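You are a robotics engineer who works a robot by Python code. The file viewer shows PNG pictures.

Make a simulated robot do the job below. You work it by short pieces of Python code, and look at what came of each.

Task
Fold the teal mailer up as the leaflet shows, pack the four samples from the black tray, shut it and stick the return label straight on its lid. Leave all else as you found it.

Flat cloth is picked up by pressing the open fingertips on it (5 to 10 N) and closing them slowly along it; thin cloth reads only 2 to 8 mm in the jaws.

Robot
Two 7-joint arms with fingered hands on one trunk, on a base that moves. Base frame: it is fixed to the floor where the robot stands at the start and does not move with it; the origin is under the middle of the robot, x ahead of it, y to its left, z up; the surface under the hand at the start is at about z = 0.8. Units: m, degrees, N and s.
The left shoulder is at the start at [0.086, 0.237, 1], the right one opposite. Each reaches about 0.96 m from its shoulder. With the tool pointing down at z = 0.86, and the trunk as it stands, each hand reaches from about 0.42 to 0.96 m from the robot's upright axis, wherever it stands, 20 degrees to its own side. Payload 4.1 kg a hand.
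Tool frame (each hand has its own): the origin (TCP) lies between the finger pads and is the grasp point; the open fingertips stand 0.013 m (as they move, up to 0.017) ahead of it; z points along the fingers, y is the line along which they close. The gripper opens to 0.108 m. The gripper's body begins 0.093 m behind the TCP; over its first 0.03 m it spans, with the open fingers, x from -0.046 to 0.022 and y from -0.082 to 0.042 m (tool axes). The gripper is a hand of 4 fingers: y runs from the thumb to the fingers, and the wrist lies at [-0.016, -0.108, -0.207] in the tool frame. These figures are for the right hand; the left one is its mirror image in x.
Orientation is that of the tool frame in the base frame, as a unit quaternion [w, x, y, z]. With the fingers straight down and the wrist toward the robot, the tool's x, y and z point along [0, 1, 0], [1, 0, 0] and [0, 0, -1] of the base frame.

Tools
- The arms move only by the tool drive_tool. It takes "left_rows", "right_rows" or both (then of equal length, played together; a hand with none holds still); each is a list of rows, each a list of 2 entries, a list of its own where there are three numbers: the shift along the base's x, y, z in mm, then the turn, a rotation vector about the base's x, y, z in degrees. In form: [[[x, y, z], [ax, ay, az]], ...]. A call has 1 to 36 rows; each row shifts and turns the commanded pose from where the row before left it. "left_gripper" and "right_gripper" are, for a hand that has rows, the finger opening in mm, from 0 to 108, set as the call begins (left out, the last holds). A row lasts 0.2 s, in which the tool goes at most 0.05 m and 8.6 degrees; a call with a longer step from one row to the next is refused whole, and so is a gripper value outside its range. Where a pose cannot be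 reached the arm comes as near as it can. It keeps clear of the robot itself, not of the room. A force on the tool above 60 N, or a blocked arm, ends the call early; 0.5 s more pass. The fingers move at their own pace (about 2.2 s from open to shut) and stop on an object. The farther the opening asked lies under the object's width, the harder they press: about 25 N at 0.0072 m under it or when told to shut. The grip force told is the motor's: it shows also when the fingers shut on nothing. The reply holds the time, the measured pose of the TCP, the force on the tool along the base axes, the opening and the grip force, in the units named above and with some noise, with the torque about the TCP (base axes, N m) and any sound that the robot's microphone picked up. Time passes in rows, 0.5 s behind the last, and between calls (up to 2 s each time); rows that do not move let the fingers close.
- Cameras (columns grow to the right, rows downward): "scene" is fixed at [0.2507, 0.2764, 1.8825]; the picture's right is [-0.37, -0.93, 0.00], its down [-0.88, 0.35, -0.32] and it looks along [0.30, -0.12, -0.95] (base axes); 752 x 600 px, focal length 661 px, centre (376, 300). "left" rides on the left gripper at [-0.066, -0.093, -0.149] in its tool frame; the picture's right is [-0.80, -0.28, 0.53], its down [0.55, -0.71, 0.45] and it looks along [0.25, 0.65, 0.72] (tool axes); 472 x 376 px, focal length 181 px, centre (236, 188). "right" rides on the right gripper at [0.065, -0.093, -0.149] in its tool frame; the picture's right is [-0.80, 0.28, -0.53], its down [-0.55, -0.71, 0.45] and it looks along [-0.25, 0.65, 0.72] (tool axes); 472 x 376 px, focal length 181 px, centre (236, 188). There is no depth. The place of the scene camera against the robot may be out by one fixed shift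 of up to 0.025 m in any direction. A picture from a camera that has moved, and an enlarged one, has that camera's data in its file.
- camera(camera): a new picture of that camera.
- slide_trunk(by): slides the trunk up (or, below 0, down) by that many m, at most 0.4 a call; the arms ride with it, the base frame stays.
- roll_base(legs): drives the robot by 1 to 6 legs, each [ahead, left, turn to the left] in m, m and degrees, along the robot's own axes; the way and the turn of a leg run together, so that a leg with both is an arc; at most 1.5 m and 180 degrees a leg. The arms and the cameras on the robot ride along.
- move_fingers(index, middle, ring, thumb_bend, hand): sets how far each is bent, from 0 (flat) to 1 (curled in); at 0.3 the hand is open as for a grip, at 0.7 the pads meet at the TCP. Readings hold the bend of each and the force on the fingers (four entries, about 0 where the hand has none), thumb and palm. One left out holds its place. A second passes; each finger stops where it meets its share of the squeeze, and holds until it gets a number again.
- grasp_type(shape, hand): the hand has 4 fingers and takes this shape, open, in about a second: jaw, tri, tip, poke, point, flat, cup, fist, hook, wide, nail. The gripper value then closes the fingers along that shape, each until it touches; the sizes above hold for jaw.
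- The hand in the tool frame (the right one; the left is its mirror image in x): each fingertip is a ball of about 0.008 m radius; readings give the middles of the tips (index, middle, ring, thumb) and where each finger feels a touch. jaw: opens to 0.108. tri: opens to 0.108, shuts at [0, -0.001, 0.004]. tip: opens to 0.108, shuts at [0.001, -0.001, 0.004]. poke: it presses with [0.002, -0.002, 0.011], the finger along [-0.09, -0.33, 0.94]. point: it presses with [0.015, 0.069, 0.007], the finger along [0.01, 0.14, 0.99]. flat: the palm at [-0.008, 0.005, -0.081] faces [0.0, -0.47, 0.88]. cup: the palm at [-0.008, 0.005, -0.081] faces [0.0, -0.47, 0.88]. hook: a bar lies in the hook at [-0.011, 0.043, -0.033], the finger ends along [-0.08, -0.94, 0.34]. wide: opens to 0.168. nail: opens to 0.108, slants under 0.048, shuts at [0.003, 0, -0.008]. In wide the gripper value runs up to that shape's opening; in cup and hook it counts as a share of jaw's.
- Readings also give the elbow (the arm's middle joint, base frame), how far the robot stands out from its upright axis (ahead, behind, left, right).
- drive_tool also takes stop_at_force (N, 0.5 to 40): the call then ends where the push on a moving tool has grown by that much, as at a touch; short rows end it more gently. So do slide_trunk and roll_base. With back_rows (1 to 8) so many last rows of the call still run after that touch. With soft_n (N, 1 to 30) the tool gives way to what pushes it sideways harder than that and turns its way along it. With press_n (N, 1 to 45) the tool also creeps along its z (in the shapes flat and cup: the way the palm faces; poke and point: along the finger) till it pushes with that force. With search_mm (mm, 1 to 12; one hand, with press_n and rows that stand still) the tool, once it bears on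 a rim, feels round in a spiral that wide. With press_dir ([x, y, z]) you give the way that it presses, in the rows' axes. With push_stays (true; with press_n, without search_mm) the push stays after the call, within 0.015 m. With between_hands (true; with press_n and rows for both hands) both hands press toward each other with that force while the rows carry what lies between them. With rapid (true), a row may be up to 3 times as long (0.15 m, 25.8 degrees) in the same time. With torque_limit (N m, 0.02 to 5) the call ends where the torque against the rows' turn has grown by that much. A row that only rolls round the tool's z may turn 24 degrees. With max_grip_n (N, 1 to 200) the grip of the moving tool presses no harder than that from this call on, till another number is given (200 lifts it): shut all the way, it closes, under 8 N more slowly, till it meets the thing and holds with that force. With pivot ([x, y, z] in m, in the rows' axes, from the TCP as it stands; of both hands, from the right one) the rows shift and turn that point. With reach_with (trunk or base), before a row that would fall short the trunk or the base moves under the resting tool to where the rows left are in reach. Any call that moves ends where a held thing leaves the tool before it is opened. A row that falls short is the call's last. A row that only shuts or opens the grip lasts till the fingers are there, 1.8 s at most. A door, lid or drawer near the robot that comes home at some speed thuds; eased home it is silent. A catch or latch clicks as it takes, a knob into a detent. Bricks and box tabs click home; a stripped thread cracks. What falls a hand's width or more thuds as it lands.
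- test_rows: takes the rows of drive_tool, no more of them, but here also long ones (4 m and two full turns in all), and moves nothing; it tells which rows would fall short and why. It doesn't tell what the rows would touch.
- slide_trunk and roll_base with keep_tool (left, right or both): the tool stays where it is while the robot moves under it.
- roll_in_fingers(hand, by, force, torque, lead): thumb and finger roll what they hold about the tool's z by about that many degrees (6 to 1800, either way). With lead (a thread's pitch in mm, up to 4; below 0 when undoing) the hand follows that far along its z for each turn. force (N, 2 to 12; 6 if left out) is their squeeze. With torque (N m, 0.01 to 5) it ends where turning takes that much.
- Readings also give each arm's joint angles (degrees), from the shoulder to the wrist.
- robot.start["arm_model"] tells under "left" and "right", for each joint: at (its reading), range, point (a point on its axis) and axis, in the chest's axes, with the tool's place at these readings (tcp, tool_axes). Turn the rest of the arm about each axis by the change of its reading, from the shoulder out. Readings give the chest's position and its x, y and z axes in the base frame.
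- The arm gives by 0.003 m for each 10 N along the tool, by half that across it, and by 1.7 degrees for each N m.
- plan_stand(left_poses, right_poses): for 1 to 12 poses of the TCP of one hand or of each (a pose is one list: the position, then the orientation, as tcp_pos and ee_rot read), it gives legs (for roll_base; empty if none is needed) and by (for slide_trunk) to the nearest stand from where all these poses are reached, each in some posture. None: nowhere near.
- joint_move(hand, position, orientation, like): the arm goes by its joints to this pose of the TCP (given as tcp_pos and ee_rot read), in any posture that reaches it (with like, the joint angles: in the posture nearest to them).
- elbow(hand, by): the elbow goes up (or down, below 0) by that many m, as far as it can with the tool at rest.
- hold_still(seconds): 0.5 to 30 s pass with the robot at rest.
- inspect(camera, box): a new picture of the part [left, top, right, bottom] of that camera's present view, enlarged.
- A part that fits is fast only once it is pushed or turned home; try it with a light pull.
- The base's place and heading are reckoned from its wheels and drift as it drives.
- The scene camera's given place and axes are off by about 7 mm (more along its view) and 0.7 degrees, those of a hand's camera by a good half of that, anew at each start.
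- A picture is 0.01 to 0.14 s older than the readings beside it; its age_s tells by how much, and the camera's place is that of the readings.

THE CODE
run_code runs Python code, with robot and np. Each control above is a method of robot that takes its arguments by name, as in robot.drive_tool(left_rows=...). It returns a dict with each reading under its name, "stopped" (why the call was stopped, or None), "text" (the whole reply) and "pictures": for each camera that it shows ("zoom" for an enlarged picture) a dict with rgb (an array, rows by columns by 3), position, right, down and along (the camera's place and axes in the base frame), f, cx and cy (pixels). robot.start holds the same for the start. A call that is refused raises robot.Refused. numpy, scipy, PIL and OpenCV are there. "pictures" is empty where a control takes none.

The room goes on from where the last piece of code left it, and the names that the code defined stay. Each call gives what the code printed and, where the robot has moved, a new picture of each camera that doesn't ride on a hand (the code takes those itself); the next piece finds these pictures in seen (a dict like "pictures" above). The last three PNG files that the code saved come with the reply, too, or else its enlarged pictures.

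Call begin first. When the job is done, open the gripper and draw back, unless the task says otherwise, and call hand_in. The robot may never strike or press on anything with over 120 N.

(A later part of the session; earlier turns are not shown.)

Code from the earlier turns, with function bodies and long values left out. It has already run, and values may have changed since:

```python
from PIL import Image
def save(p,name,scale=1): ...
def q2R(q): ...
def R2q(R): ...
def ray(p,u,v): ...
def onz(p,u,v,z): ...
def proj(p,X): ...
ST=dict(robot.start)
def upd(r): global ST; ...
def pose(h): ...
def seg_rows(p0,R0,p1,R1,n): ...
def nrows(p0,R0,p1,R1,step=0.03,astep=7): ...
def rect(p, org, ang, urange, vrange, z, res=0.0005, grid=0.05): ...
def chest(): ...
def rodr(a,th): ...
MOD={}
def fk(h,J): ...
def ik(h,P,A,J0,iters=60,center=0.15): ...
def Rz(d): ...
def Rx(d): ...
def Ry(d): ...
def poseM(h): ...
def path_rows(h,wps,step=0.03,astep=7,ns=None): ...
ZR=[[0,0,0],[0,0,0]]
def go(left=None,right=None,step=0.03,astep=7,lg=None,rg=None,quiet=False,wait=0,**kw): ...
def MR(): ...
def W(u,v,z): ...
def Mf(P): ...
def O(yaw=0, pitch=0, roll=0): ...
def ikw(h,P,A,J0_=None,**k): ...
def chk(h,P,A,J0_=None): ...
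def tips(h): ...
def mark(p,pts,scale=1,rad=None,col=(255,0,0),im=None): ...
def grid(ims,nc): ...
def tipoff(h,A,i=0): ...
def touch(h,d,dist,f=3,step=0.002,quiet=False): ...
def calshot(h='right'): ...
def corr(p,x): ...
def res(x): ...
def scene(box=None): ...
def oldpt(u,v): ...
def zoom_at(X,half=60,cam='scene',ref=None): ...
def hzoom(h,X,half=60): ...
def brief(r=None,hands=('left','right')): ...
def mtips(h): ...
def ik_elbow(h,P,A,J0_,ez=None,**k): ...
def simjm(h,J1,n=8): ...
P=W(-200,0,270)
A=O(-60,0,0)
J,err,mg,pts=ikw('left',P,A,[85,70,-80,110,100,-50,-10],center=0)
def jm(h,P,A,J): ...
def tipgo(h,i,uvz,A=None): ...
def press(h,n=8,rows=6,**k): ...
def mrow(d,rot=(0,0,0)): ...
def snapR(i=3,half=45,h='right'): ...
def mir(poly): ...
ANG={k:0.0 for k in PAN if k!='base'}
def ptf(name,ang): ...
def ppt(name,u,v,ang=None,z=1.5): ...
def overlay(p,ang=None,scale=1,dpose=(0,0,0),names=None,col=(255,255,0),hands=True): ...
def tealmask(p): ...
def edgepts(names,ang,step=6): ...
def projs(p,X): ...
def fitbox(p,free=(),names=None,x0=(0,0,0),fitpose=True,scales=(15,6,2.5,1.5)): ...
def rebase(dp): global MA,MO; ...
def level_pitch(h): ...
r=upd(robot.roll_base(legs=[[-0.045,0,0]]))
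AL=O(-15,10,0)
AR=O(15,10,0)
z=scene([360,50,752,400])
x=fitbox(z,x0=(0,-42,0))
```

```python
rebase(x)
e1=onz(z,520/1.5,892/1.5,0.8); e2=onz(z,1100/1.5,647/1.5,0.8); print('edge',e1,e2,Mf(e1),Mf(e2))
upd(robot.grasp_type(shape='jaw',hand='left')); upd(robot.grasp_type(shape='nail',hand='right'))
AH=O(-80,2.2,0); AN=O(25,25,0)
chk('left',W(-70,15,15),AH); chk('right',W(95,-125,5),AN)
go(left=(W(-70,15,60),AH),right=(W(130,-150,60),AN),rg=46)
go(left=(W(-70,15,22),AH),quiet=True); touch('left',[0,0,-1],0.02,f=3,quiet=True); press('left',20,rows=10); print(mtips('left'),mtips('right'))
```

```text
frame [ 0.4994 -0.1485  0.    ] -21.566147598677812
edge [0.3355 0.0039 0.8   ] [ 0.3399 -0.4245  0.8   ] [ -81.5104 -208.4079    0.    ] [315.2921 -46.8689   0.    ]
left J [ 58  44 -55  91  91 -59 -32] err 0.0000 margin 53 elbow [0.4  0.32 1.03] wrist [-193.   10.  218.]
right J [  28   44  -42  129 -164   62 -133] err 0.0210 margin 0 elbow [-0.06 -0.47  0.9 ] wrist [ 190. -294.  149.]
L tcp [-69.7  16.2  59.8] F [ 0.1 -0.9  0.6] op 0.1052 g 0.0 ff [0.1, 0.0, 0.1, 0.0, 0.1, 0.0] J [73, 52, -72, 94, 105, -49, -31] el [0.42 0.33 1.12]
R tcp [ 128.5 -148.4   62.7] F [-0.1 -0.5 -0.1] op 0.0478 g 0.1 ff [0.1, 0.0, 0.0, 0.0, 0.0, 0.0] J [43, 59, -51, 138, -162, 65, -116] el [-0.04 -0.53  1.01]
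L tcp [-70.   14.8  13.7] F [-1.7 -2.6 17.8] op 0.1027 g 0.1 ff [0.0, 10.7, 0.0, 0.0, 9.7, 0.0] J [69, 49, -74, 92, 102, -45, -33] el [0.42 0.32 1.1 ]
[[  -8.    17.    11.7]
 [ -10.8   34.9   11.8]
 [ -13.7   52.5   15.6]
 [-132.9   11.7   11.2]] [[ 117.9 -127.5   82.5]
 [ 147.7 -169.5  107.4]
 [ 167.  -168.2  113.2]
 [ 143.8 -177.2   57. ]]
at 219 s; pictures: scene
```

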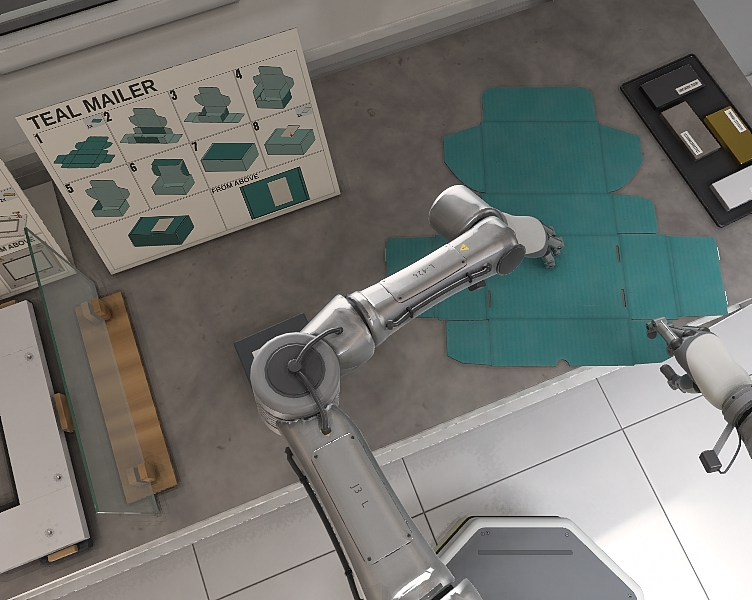

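```python
AN=O(12,25,0)
go(right=tipgo('right',3,(108,-174,30),AN))
go(right=tipgo('right',3,(108,-174,-11),AN),step=0.008,stop_at_force=4)
print(mtips('right'))
go(right=tipgo('right',3,(106,-149,-11),AN),step=0.005,stop_at_force=4)
print(mtips('right'))
def arcF(th,u,r=72,off=9): 
    t=np.radians(th); return (u,-76.5-r*np.cos(t)-off*np.sin(t),1.5+r*np.sin(t)-off*np.cos(t))
def meanF(h): return MR().T@np.array(ST.get(h+'_mean force'))
ims=[]
for th in (10,20,30):
    go(right=tipgo('right',3,arcF(th,104),AN),step=0.005,wait=5,quiet=True); t=np.radians(th)
    F=meanF('right'); print(th,mtips('right')[3],F.round(1),'Ft %.1f'%(-F@[0,np.sin(t),np.cos(t)]),ST['right_finger forces'],ST['stopped'])
grid([snapR(3,90),Image.fromarray(robot.camera(camera='left')['pictures']['left']['rgb'])],2).resize((1416,564)).save('a.png')
```

```text
R tcp [ 118.8 -145.5   52.2] F [-0.7 -1.  -0.6] op 0.0481 g 0.0 ff [0.1, 0.0, 0.0, 0.0, 0.0, 0.0] J [20, 38, -27, 136, -164, 72, -144] el [-0.09 -0.44  0.86]
   >> right hand out of reach, approached as far as the arm can: row 1 (row 1: joint 5 at its end (1 is at the shoulder); short by 0.007 m and 2.0 degrees)
R tcp [ 117.6 -147.3   49.1] F [-0.2  0.2  0.3] op 0.0481 g 0.0 ff [0.1, 0.1, 0.0, 0.0, 0.0, 0.1] J [14, 29, -19, 135, -164, 73, -157] el [-0.1  -0.38  0.82]
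   >> right hand out of reach, approached as far as the arm can: row 1 (row 1: joint 5 at its end (1 is at the shoulder); short by 0.004 m and 1.0 degrees)
[[ 109.1 -124.2   69.5]
 [ 135.4 -168.5   94.4]
 [ 154.9 -168.7  100.2]
 [ 130.9 -175.9   44. ]]
R tcp [ 117.8 -143.9   46.2] F [ 0.1 -0.5  0.3] op 0.0481 g 0.1 ff [0.0, 0.0, 0.0, 0.0, 0.1, 0.1] J [8, 17, -11, 135, -164, 74, -172] el [-0.11 -0.3   0.78]
   >> right hand out of reach, approached as far as the arm can: row 2 (row 2: joint 5, 7 at its end (1 is at the shoulder); short by 0.004 m and 1.0 degrees)
[[ 109.6 -120.7   66.7]
 [ 135.6 -165.3   91.4]
 [ 155.1 -165.7   97.1]
 [ 130.9 -172.6   41. ]]
10 [ 129.4 -172.6   39.8] [ 0.  -0.1 -0. ] Ft 0.1 [0.1, 0.1, 0.1, 0.0, 0.0, 0.0] None
20 [ 131.3 -174.3   39. ] [ 0.  -0.1 -0. ] Ft 0.1 [0.1, 0.1, 0.1, 0.1, 0.1, 0.1] None
30 [ 130.6 -171.6   39.1] [ 0.  -0.1 -0. ] Ft 0.1 [0.0, 0.0, 0.0, 0.0, 0.1, 0.0] None
at 224 s; pictures: scene, a.png
```

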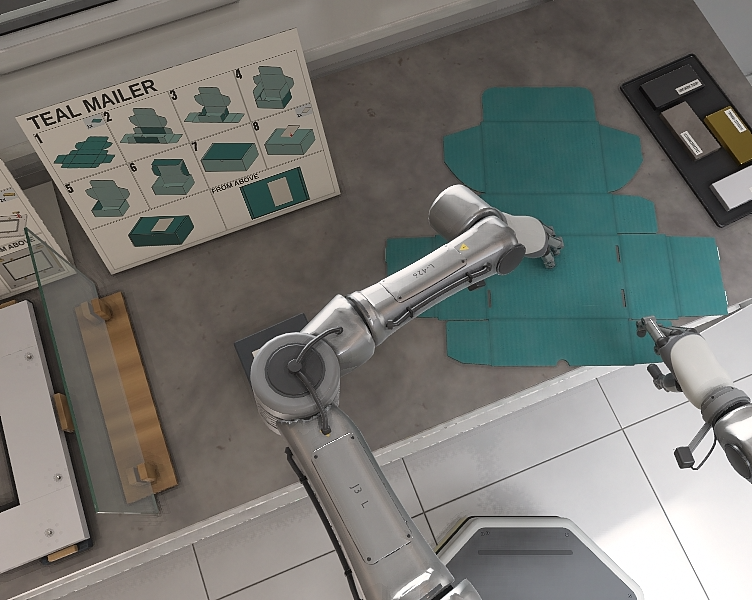

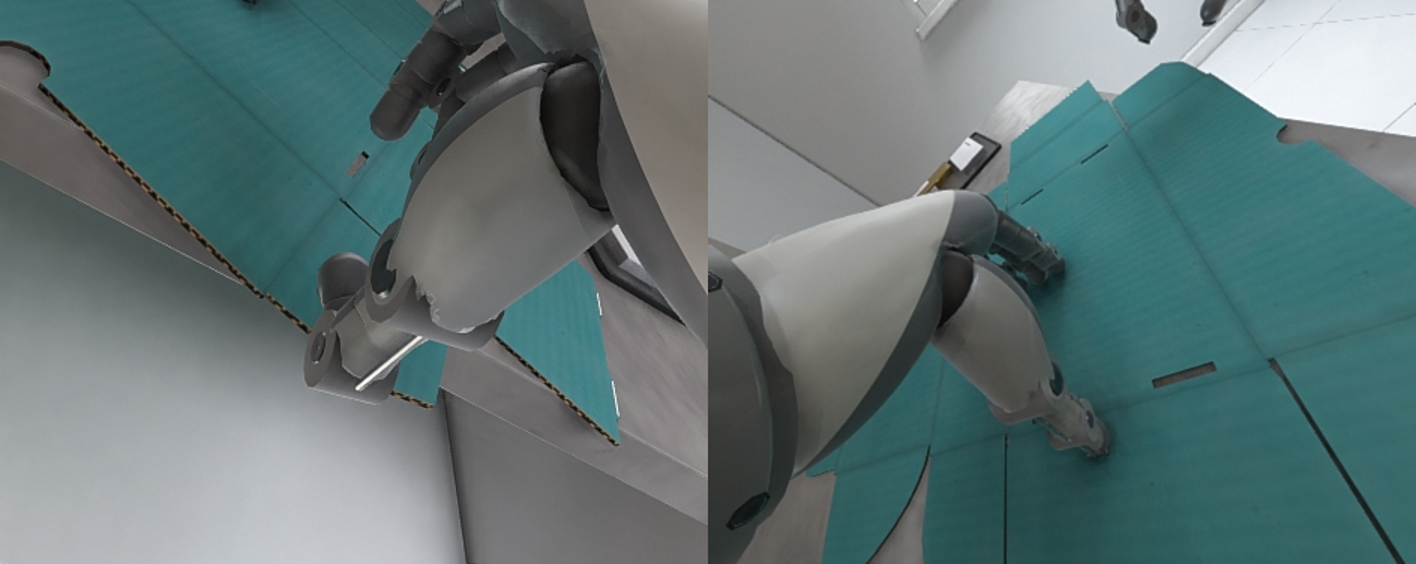

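```python
class Short(Exception): pass
_go=go
def go(left=None,right=None,step=0.03,astep=7,lg=None,rg=None,quiet=False,wait=0,allow=False,**kw):
    rows={}
    for h,w in(('left',left),('right',right)):
        if w is None: continue
        if isinstance(w,tuple): w=[w]
        rows[h]=path_rows(h,w,step,astep)+[ZR]*wait
    n=max(len(x) for x in rows.values())
    for h in rows: rows[h]+=[ZR]*(n-len(rows[h]))
    for i in range(0,n,36):
        a={h+'_rows':rows[h][i:i+36] for h in rows}
        if i==0:
            if lg is not None: a['left_gripper']=lg
            if rg is not None: a['right_gripper']=rg
        r=upd(robot.drive_tool(**a,**kw))
        bad=('out of reach' in r['text']) or (r['stopped'] and not allow)
        if bad: brief(r,tuple(rows)); raise Short(str(r['stopped']))
        if r['stopped']: break
    if not quiet or 'sound' in r['text'] or 'click' in r['text']: brief(r,tuple(rows))
    return r
def family(h,P,A,n=40,seed=0,show=True):
    rs=np.random.RandomState(seed); lo,hi=MOD[h]['rng'].T; out=[]
    for k in range(n):
        J0_=lo+(hi-lo)*rs.rand(7); J0_[0]=rs.uniform(10,130); J0_[2]=rs.uniform(-130,0); J0_[3]=100
        J,err,mg,pts=ikw(h,P,A,J0_,center=0,iters=40)
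        if err<0.001 and J[2]<20 and J[0]>-10: out.append((np.sign(J[5]),pts[3][2],J,mg,pts))
    out.sort(key=lambda t:(t[0],t[1]))
    if show:
        last=None
        for s,ez,J,mg,pts in out:
            if last and last[0]==s and abs(last[1]-ez)<0.04: continue
            last=(s,ez); print(' J',np.round(J).astype(int),'mg %.0f'%mg,'el',pts[3].round(2),'wr',Mf(pts[5]).round())
    return out
print('front'); o=family('right',W(100,-125,5),O(12,25,0))
print('centre'); o=family('right',W(50,0,60),O(45,0,0))
print('right side'); o=family('right',W(200,0,60),O(90,0,0))
```

```text
front
 J [  7  15 -43 126 -20 -70  38] mg 18 el [-0.11 -0.28  0.77] wr [ 155. -308.  145.]
 J [ 22  34 -61 127 -19 -75  66] mg 17 el [-0.07 -0.41  0.84] wr [ 155. -308.  145.]
 J [ 31  40 -71 128 -19 -77  78] mg 16 el [-0.04 -0.45  0.89] wr [ 155. -308.  145.]
 J [ 44  45 -85 128 -17 -79  93] mg 16 el [ 0.   -0.48  0.95] wr [ 155. -308.  145.]
 J [ 53  47 -96 129 -16 -81 102] mg 15 el [ 0.04 -0.49  1.  ] wr [ 155. -308.  145.]
 J [  72   46 -117  129  -14  -83  122] mg 15 el [ 0.1  -0.48  1.09] wr [ 155. -308.  145.]
 J [  83   42 -130  129  -12  -84  135] mg 15 el [ 0.14 -0.45  1.14] wr [ 155. -308.  145.]
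 J [ 117   -1 -147  126 -162   80   -1] mg 0 el [ 0.24 -0.14  1.27] wr [ 155. -308.  145.]
centre
 J [  40   -9   -6   98   15 -101  -17] mg 14 el [ 0.12 -0.19  0.86] wr [142. -69. 268.]
 J [ 53  32 -49 104  49 -73  24] mg 40 el [ 0.1  -0.42  0.97] wr [142. -69. 268.]
 J [ 60  38 -60 105  53 -64  31] mg 39 el [ 0.11 -0.45  1.02] wr [142. -69. 268.]
 J [ 77  45 -85 106  56 -45  45] mg 38 el [ 0.12 -0.47  1.13] wr [142. -69. 268.]
 J [  90   46 -104  106   54  -32   57] mg 38 el [ 0.14 -0.45  1.2 ] wr [142. -69. 268.]
 J [ 109   37 -138   96    0   -3  128] mg 9 el [ 0.17 -0.38  1.3 ] wr [142. -69. 268.]
 J [ 122   20 -147   85 -127   -9  -84] mg 0 el [ 0.2  -0.26  1.35] wr [142. -69. 268.]
 J [  64   39  -57   84 -112   58 -171] mg 1 el [ 0.12 -0.45  1.06] wr [142. -69. 268.]
 J [  83   44  -87   84  -96   39 -165] mg 7 el [ 0.14 -0.46  1.16] wr [142. -69. 268.]
 J [  97   42 -110   84  -81   23 -165] mg 7 el [ 0.15 -0.43  1.24] wr [142. -69. 268.]
 J [ 108   37 -133   87  -43    6  170] mg 2 el [ 0.17 -0.38  1.29] wr [142. -69. 268.]
 J [ 121   23 -140   92 -164    0  -51] mg 0 el [ 0.2  -0.27  1.35] wr [142. -69. 268.]
right side
 J [  45   26  -12   88   73 -103  -48] mg 12 el [ 0.09 -0.41  0.93] wr [314.  16. 268.]
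 J [ 56  46 -43  89  97 -76 -46] mg 39 el [ 0.06 -0.49  1.03] wr [314.  16. 268.]
 J [ 62  51 -54  89 104 -69 -48] mg 46 el [ 0.06 -0.5   1.07] wr [314.  16. 268.]
 J [ 73  55 -73  89 117 -58 -53] mg 47 el [ 0.07 -0.51  1.14] wr [314.  16. 268.]
 J [ 88  55 -96  86 136 -47 -64] mg 28 el [ 0.09 -0.49  1.21] wr [314.  16. 268.]
 J [ 110   37 -142   73 -164  -47 -104] mg 0 el [ 0.16 -0.38  1.3 ] wr [314.  16. 268.]
 J [ 64  50 -64  66 -64  68 108] mg 47 el [ 0.07 -0.5   1.08] wr [314.  16. 268.]
 J [ 77  54 -92  69 -41  56  99] mg 55 el [ 0.08 -0.5   1.15] wr [314.  16. 268.]
 J [  87   54 -112   72  -23   49   89] mg 35 el [ 0.09 -0.49  1.19] wr [314.  16. 268.]
 J [ 105   45 -147   81   20   43   61] mg 0 el [ 0.13 -0.44  1.28] wr [314.  16. 268.]
at 224 s; pictures: none, as the robot has not moved
```

```python
print(robot.test_rows(right_rows=[mrow([60,40,60],[0,0,15]),mrow([40,60,120],[0,0,15])])['text'][:400])
go(right=[(W(180,-100,110),O(35,25,0)),(W(220,-40,240),O(50,20,0))])
P=W(220,-40,260); A=O(45,10,0)
J,err,mg,pts=ikw('right',P,A,[70,45,-70,110,50,-70,40],center=0); print(J,err,mg,pts[3]); simjm('right',J)
```

```text
right hand would fall short: row 2 (row 2: joint 7 at its end (1 is at the shoulder); short by 0.056 m and 6.0 degrees; another posture of the arm reaches the last pose; with reach_with the robot looks for a place from which the rows are in reach)
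right fingertips at the last pose, as now bent (base frame): [[0.4, -0.324, 1.044], [0.361, -0.357, 1.068], [0.362, -0.375, 1.075], [0.351, -0.353, 1.01
R tcp [203.7 -66.5 182.7] F [ 0.3 -0.4 -0.5] op 0.0481 g 0.1 ff [0.0, 0.0, 0.1, 0.0, 0.0, 0.1] J [58, 77, -57, 112, -98, 29, -172] el [-0.08 -0.56  1.16]
   >> right hand out of reach, approached as far as the arm can: row 7 (row 7: joint 7 at its end (1 is at the shoulder); short by 0.005 m and 1.0 degrees)
Traceback (most recent call last):
  File "code36", line 3, in <module>
    go(right=[(W(180,-100,110),O(35,25,0)),(W(220,-40,240),O(50,20,0))])
    ~~^^^^^^^^^^^^^^^^^^^^^^^^^^^^^^^^^^^^^^^^^^^^^^^^^^^^^^^^^^^^^^^^^^
  File "code35", line 19, in go
    if bad: brief(r,tuple(rows)); raise Short(str(r['stopped']))
                                  ^^^^^^^^^^^^^^^^^^^^^^^^^^^^^^
Short: None
at 227 s; pictures: scene
```

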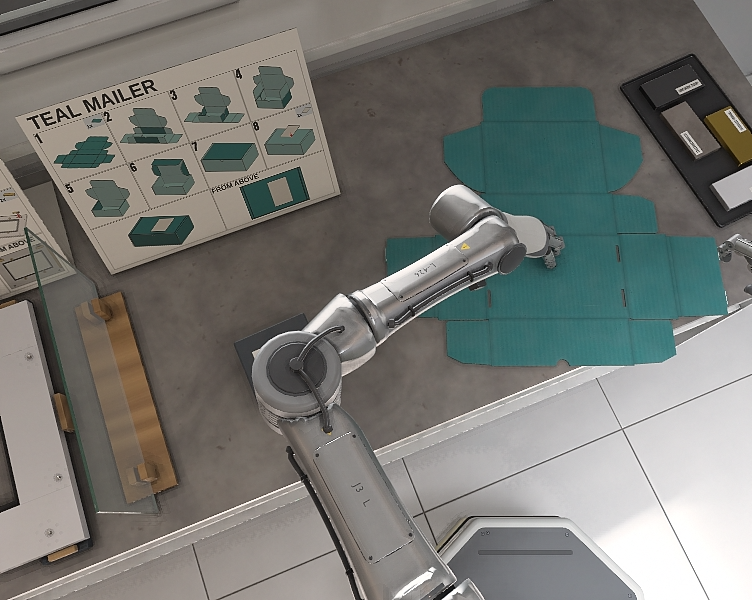

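```python
P=W(210,-60,220); A=O(40,15,0)
J,err,mg,pts=ikw('right',P,A,[70,60,-70,110,50,-70,40],center=0); print(J,err,mg,pts[3]); simjm('right',J)
jm('right',P,A,J); brief()
```

```text
[ 59.9296  76.5702 -56.3499 131.6922  59.2303 -45.0415  40.6743] 2.2574057884139293e-16 12.307766159284142 [-0.0765 -0.5653  1.1621]
0.00 tcp [ 0.37 -0.31  0.99] elbow [-0.08 -0.57  1.16] wrist [ 0.2  -0.39  1.14]
0.12 tcp [ 0.36 -0.24  1.06] elbow [-0.08 -0.57  1.16] wrist [ 0.19 -0.38  1.16]
0.25 tcp [ 0.36 -0.21  1.16] elbow [-0.08 -0.57  1.16] wrist [ 0.19 -0.38  1.18]
0.38 tcp [ 0.38 -0.24  1.23] elbow [-0.08 -0.57  1.16] wrist [ 0.19 -0.38  1.2 ]
0.50 tcp [ 0.41 -0.29  1.25] elbow [-0.08 -0.57  1.16] wrist [ 0.2  -0.38  1.21]
0.62 tcp [ 0.43 -0.34  1.22] elbow [-0.08 -0.57  1.16] wrist [ 0.2  -0.39  1.22]
0.75 tcp [ 0.44 -0.36  1.16] elbow [-0.08 -0.57  1.16] wrist [ 0.21 -0.39  1.22]
0.88 tcp [ 0.41 -0.35  1.08] elbow [-0.08 -0.57  1.16] wrist [ 0.21 -0.39  1.21]
1.00 tcp [ 0.37 -0.32  1.02] elbow [-0.08 -0.57  1.16] wrist [ 0.22 -0.39  1.19]
R tcp [210.5 -59.8 219.6] F [ 0.4 -0.4  0. ] op 0.0481 g 0.0 ff [0.0, 0.1, 0.1, 0.0, 0.1, 0.0] J [58, 76, -54, 132, 59, -46, 40] el [-0.07 -0.56  1.16]
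L tcp [-70.7  14.8  13.2] F [-1.7 -2.6 17.8] op 0.1025 g 0.1 ff [0.1, 11.2, 0.0, 0.1, 9.6, 0.0] J [68, 48, -74, 91, 101, -45, -34] el [0.42 0.32 1.1 ]
R tcp [210.5 -59.8 219.6] F [ 0.  -0.1 -0. ] op 0.0481 g 0.0 ff [0.0, 0.1, 0.1, 0.0, 0.1, 0.0] J [58, 76, -54, 132, 59, -46, 40] el [-0.07 -0.56  1.16]
at 231 s; pictures: scene
```

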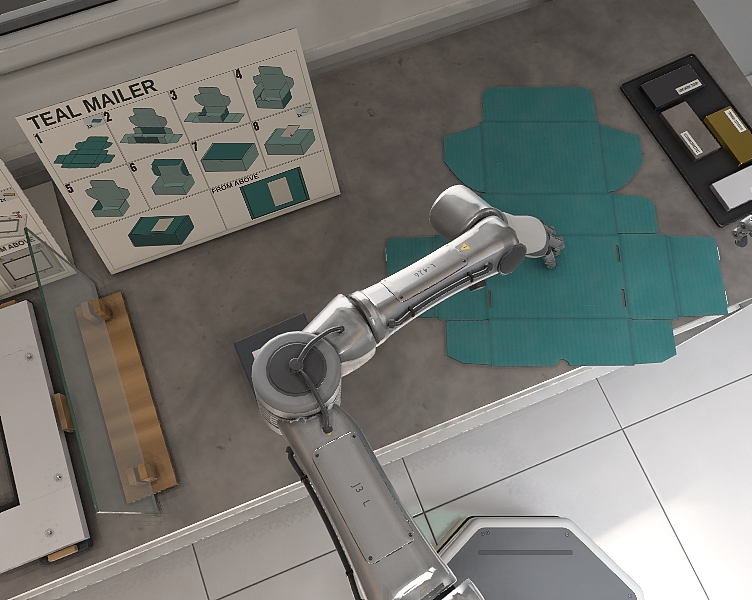

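```python
AN=O(20,25,0)
go(right=[(W(130,-110,90),AN),tipgo('right',3,(112,-174,30),AN)])
go(right=tipgo('right',3,(112,-174,-11),AN),step=0.008,stop_at_force=4)
print(mtips('right'))
go(right=tipgo('right',3,(105,-149,-11),AN),step=0.005,stop_at_force=4)
print(mtips('right'))
for th in (10,20,30):
    go(right=tipgo('right',3,arcF(th,104),AN),step=0.005,wait=5,quiet=True); t=np.radians(th)
    F=meanF('right'); print(th,mtips('right')[3],F.round(1),'Ft %.1f'%(-F@[0,np.sin(t),np.cos(t)]),ST['right_finger forces'],ST['stopped'])
def cam(h): return robot.camera(camera=h)['pictures'][h]
def img(p): return Image.fromarray(p['rgb'])
grid([snapR(3,90),img(cam('left'))],2).resize((1416,564)).save('a.png')
```

```text
R tcp [  97.4 -146.6   34.5] F [ 0.6 -0.1  0.2] op 0.0481 g 0.0 ff [0.1, 0.0, 0.0, 0.0, 0.0, 0.0] J [30, 43, -68, 134, -14, -72, 71] el [-0.05 -0.46  0.9 ]
R tcp [  99.3 -143.    -4.8] F [-0.8  0.4  0.4] op 0.0481 g 0.2 ff [0.0, 0.0, 0.0, 0.0, 0.0, 0.0] J [26, 42, -69, 128, -20, -67, 73] el [-0.07 -0.45  0.89]
[[  91.1 -119.9   15.7]
 [ 116.8 -164.7   40.4]
 [ 136.2 -165.2   46.2]
 [ 112.3 -171.8  -10. ]]
R tcp [  91.3 -120.8   -5.7] F [-0.4 -0.5  0.7] op 0.0481 g 0.1 ff [0.0, 0.0, 0.1, 0.1, 0.1, 0.0] J [28, 41, -68, 125, -17, -65, 72] el [-0.05 -0.45  0.89]
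[[  83.   -97.6   14.7]
 [ 108.8 -142.1   39.7]
 [ 128.2 -142.6   45.5]
 [ 104.3 -149.6  -10.7]]
10 [ 104.4 -150.2    4.2] [ 0.4  0.5 -2.4] Ft 2.3 [0.0, 0.0, 0.0, 0.0, 2.6, 0.0] None
20 [ 104.9 -147.5   16.2] [ 0.6 -0.8 -4.1] Ft 4.1 [0.1, 0.0, 0.0, 0.1, 4.0, 0.0] None
30 [ 103.  -142.5   31. ] [ 1.6 -0.7 -4.8] Ft 4.5 [0.0, 0.1, 0.1, 0.0, 3.9, 0.0] None
at 245 s; pictures: scene, a.png
```

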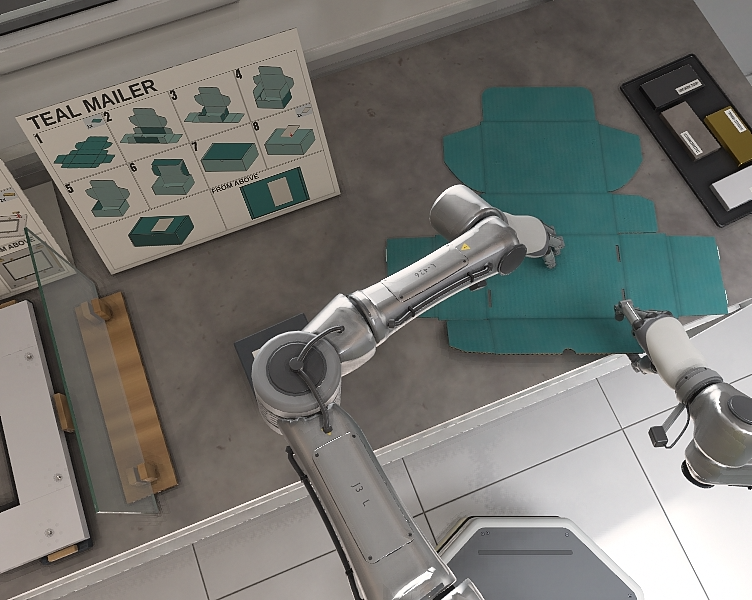

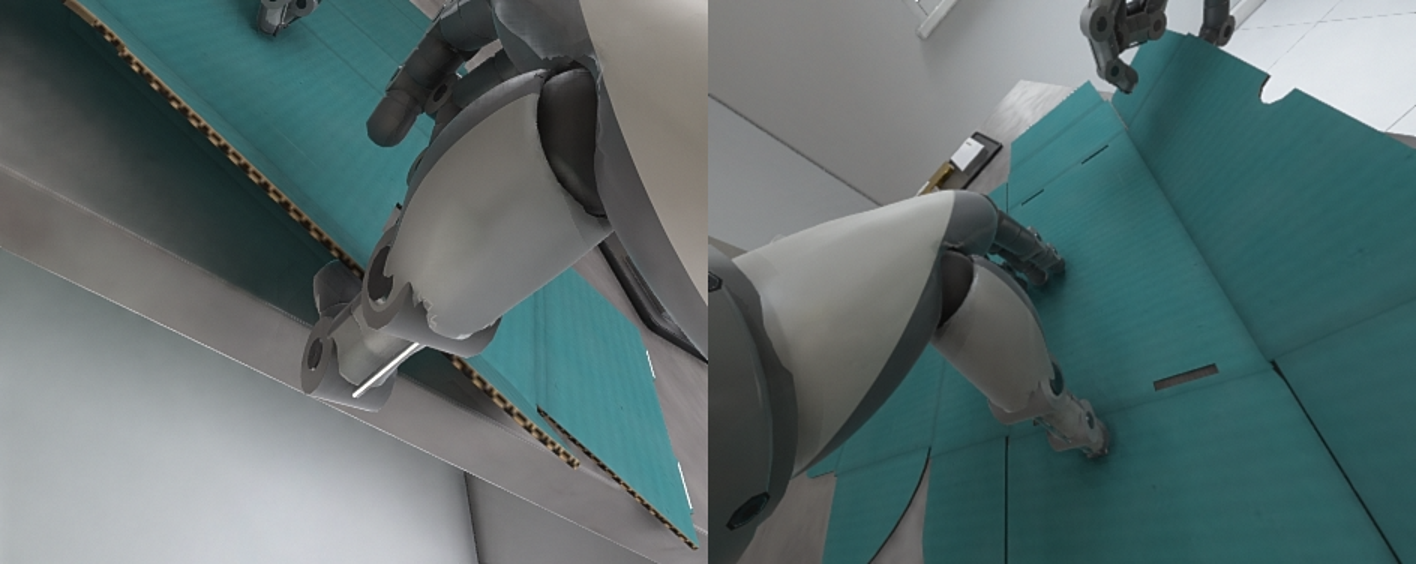

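```python
def foldF(ths,u,A):
    for th in ths:
        go(right=tipgo('right',3,arcF(th,u),A),step=0.005,wait=4,quiet=True); t=np.radians(th)
        F=meanF('right'); print(th,mtips('right')[3],F.round(1),'Ft %.1f'%(-F@[0,np.sin(t),np.cos(t)]),ST['right_finger forces'])
foldF((40,50,60),102,O(15,20,0)); foldF((70,80,90),100,O(10,15,0)); foldF((82,74,66,58),100,O(10,15,0))
z=scene([360,50,752,400]); ANG['F']=70; x=fitbox(z,free=['F']); print(x); overlay(z,dpose=x,ang={'F':x[3]},scale=1.5).save('a.png')
img(cam('left')).resize((944,752)).save('b.png')
```

```text
40 [ 101.  -138.9   39.4] [ 1.9 -1.9 -4.1] Ft 4.4 [0.1, 0.0, 0.1, 0.1, 4.2, 0.0]
50 [ 100.4 -129.    54. ] [ 0.2 -1.9 -4.3] Ft 4.2 [0.0, 0.0, 0.1, 0.1, 3.3, 0.0]
60 [ 103.3 -121.9   59.5] [-0.2 -2.5 -3.4] Ft 3.8 [0.0, 0.0, 0.0, 0.0, 3.6, 0.0]
70 [ 101.5 -109.3   64.7] [ 1.9 -3.2 -1.9] Ft 3.6 [0.1, 0.0, 0.0, 0.0, 3.4, 0.0]
80 [ 98.9 -97.1  72.6] [ 0.9 -2.8 -2. ] Ft 3.1 [0.1, 0.0, 0.0, 0.0, 3.0, 0.0]
90 [ 99.6 -86.3  72.9] [-0.9 -3.2 -1.1] Ft 3.2 [0.0, 0.0, 0.1, 0.1, 3.2, 0.1]
82 [102.9 -93.1  72.5] [-0.3 -1.6 -0.2] Ft 1.6 [0.1, 0.0, 0.0, 0.1, 1.5, 0.1]
74 [  99.  -105.5   68.2] [ 0.5 -1.3 -0.2] Ft 1.3 [0.1, 0.0, 0.1, 0.0, 1.1, 0.0]
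66 [  98.1 -113.3   62.9] [ 0.1 -0.7  0.2] Ft 0.6 [0.0, 0.1, 0.0, 0.1, 0.5, 0.0]
58 [  99.  -121.7   56.8] [-0.1 -0.1  0.2] Ft -0.0 [0.1, 0.0, 0.0, 0.1, 0.1, 0.1]
[ 1.4486  2.5393  0.927  58.9167]
at 261 s; pictures: scene, a.png, b.png
```

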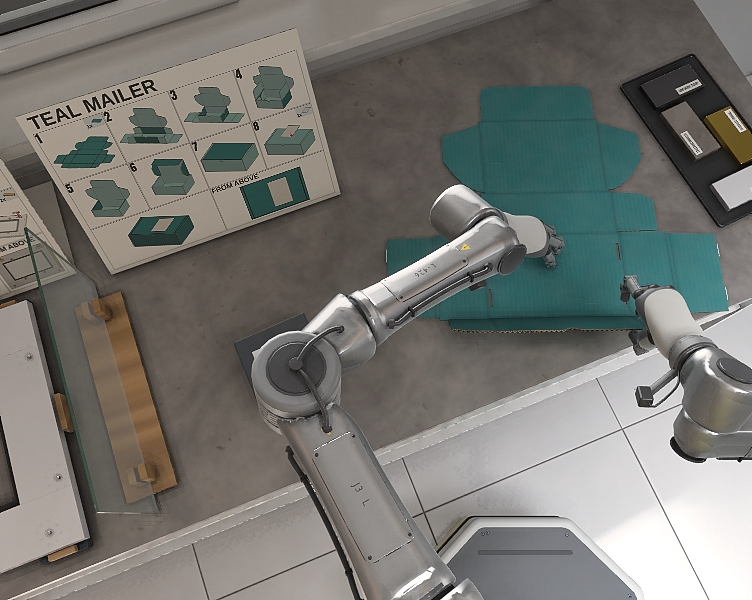

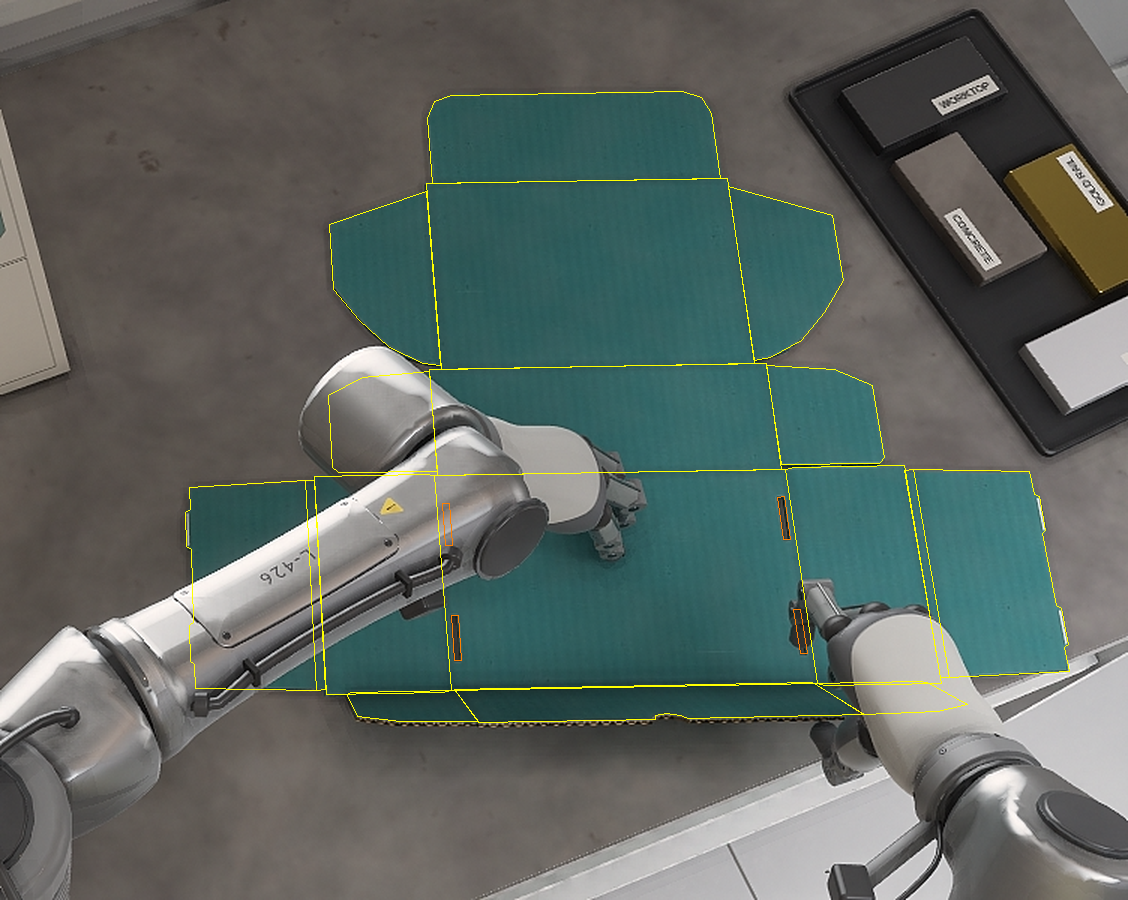

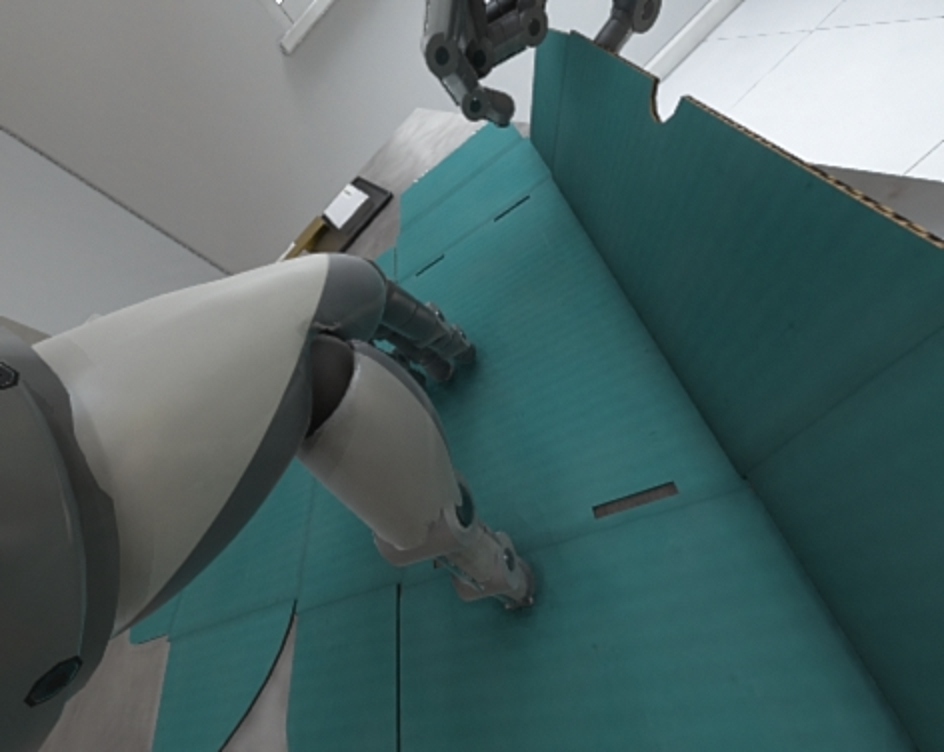

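```python
rebase(x); ANG['F']=59
AN=O(5,12,0)
go(right=tipgo('right',3,arcF(52,72),AN),step=0.01,quiet=True)
foldF((65,80,92,102,111,119),72,AN)
z=scene([360,50,752,400]); ANG['F']=119; x=fitbox(z,free=['F']); print(x); overlay(z,dpose=x,ang={'F':x[3]},scale=1.5).save('b.png')
foldF((105,92,80),72,AN)
z=scene([360,50,752,400]); ANG['F']=88; x=fitbox(z,free=['F']); print(x); overlay(z,dpose=x,ang={'F':x[3]},scale=1.5).save('a.png')
```

```text
frame [ 0.5012 -0.1508  0.    ] -20.639114004668393
65 [  71.  -117.6   62.2] [ 0.5 -0.6 -0.7] Ft 0.9 [0.1, 0.0, 0.0, 0.1, 1.0, 0.0]
80 [ 73.1 -96.4  72.5] [-0.1 -2.3 -1.3] Ft 2.5 [0.0, 0.1, 0.1, 0.0, 2.2, 0.0]
92 [ 70.  -82.8  73.8] [ 0.2 -2.6 -0.3] Ft 2.6 [0.0, 0.1, 0.0, 0.0, 2.5, 0.0]
102 [ 71.  -70.3  72.5] [-0.5 -3.4 -0.6] Ft 3.2 [0.0, 0.0, 0.0, 0.0, 2.9, 0.0]
111 [ 72.  -58.   73.7] [-0.3 -3.1  0.1] Ft 2.9 [0.0, 0.1, 0.0, 0.0, 3.0, 0.0]
119 [ 73.1 -50.4  67. ] [-0.4 -3.6  0.6] Ft 3.4 [0.0, 0.1, 0.0, 0.0, 3.2, 0.0]
[  0.0621  -0.8112   0.0367 121.5496]
105 [ 71.6 -67.6  74.1] [-0.2 -1.6  0.6] Ft 1.7 [0.0, 0.0, 0.0, 0.0, 1.1, 0.0]
92 [ 69.4 -81.8  73.5] [ 0.1 -0.4 -0.2] Ft 0.4 [0.0, 0.0, 0.1, 0.1, 0.6, 0.0]
80 [ 74.5 -98.2  72. ] [ 0.1 -0.3 -0.3] Ft 0.4 [0.0, 0.0, 0.0, 0.0, 0.1, 0.0]
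[ 0.2366 -0.5572  0.0714 86.1422]
at 278 s; pictures: scene, b.png, a.png
```

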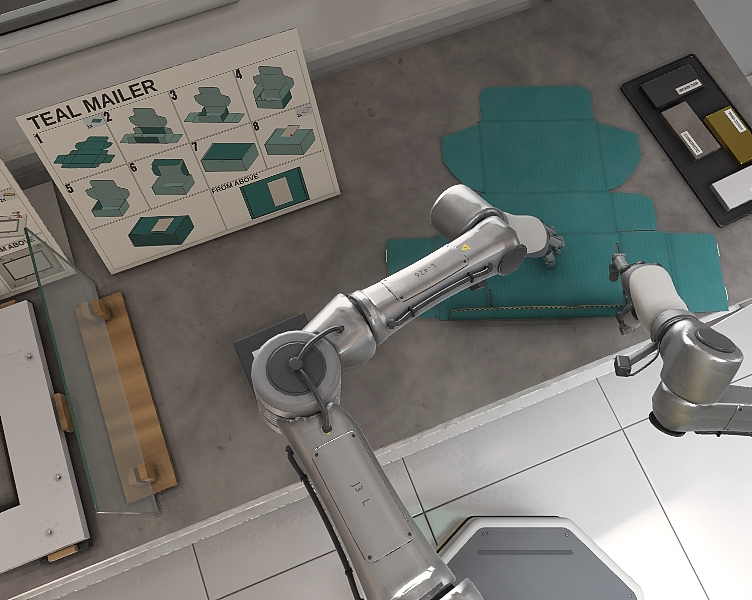

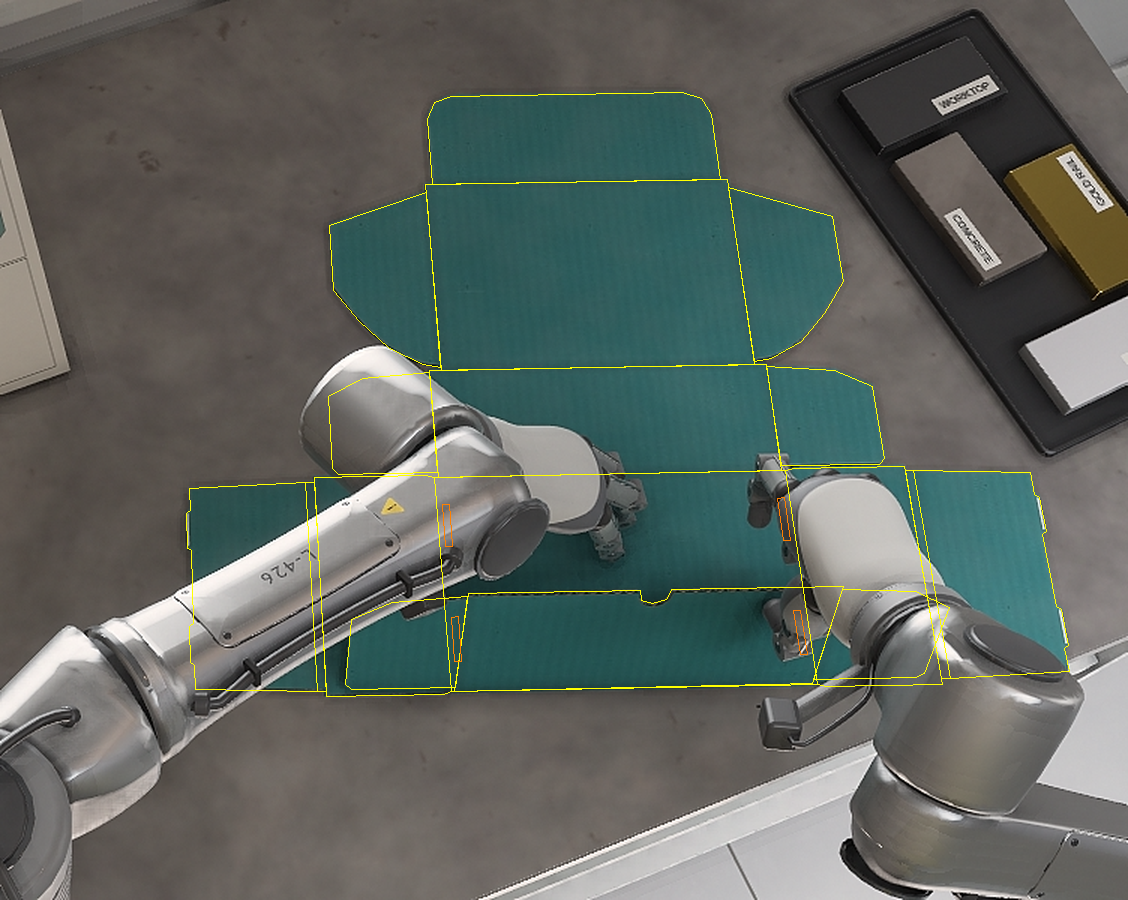

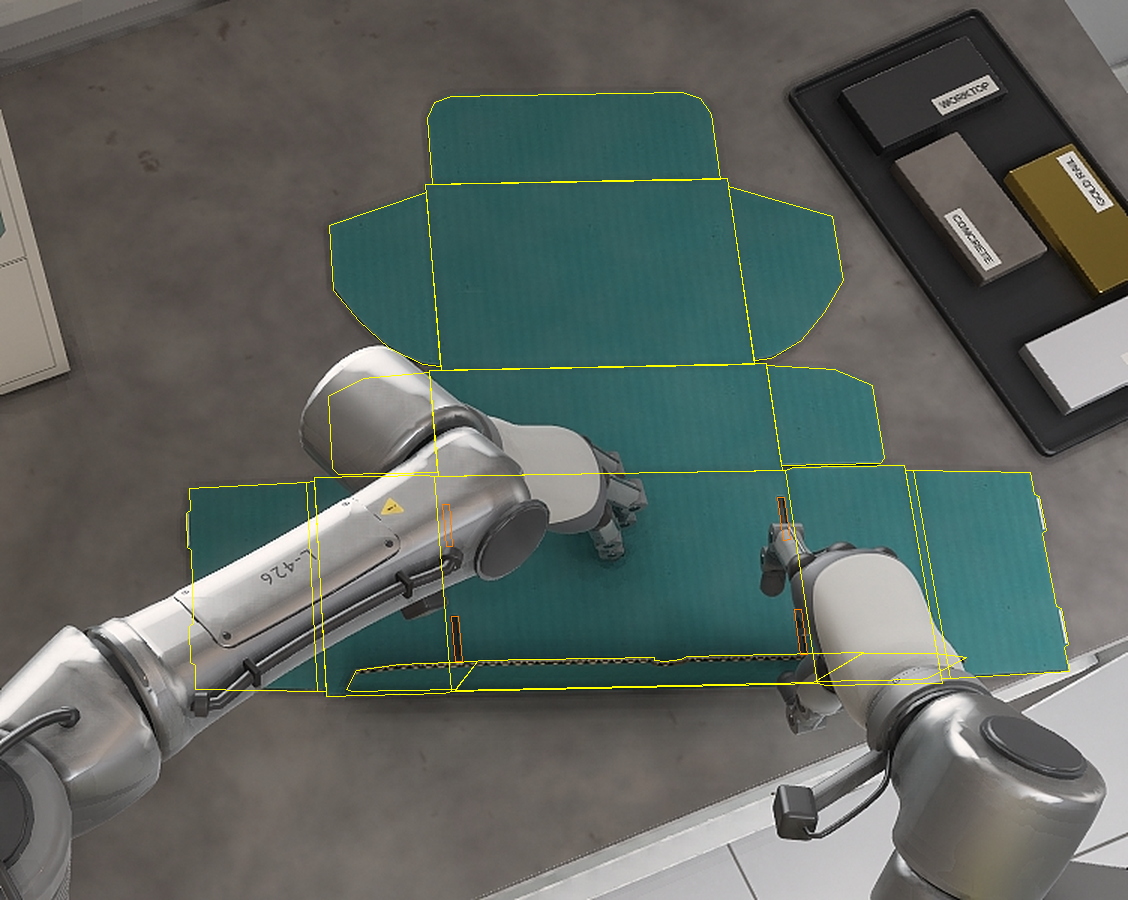

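```python
ANG['F']=86
foldF((100,114,124,124,105,92,80),72,AN)
upd(robot.hold_still(seconds=3))
z=scene([360,50,752,400]); ANG['F']=88; x=fitbox(z,free=['F']); print(x)
z2=scene([430,270,570,340]); overlay(z2,dpose=x,ang={'F':90},scale=1.5,names=['F','EFl','base']).save('a.png')
p=cam('left'); overlay(p,dpose=x,ang={'F':90},scale=2).save('b.png')
```

```text
100 [ 74.2 -74.1  71.9] [ 0.1 -1.5 -0.3] Ft 1.5 [0.0, 0.0, 0.0, 0.0, 1.5, 0.1]
114 [ 72.  -53.4  71.8] [-0.6 -2.2  0.5] Ft 2.3 [0.1, 0.0, 0.0, 0.0, 2.3, 0.0]
124 [ 70.1 -43.8  66.9] [ 0.1 -2.3  2.1] Ft 3.1 [0.0, 0.1, 0.1, 0.1, 3.1, 0.0]
124 [ 72.7 -44.8  66.1] [-1.5 -1.9  1.9] Ft 2.7 [0.1, 0.0, 0.1, 0.1, 2.5, 0.0]
105 [ 71.2 -67.9  72.9] [-0.4 -1.   0.4] Ft 1.1 [0.0, 0.1, 0.0, 0.0, 1.3, 0.0]
92 [ 71.8 -81.8  74.6] [ 0.2 -0.3  0.2] Ft 0.3 [0.0, 0.0, 0.0, 0.1, 0.1, 0.1]
80 [ 72.8 -98.4  70.7] [ 0.1 -0.2 -0.1] Ft 0.2 [0.1, 0.0, 0.1, 0.0, 0.0, 0.1]
[ 0.2392 -0.5832  0.0679 95.2227]
at 293 s; pictures: scene, a.png, b.png
```

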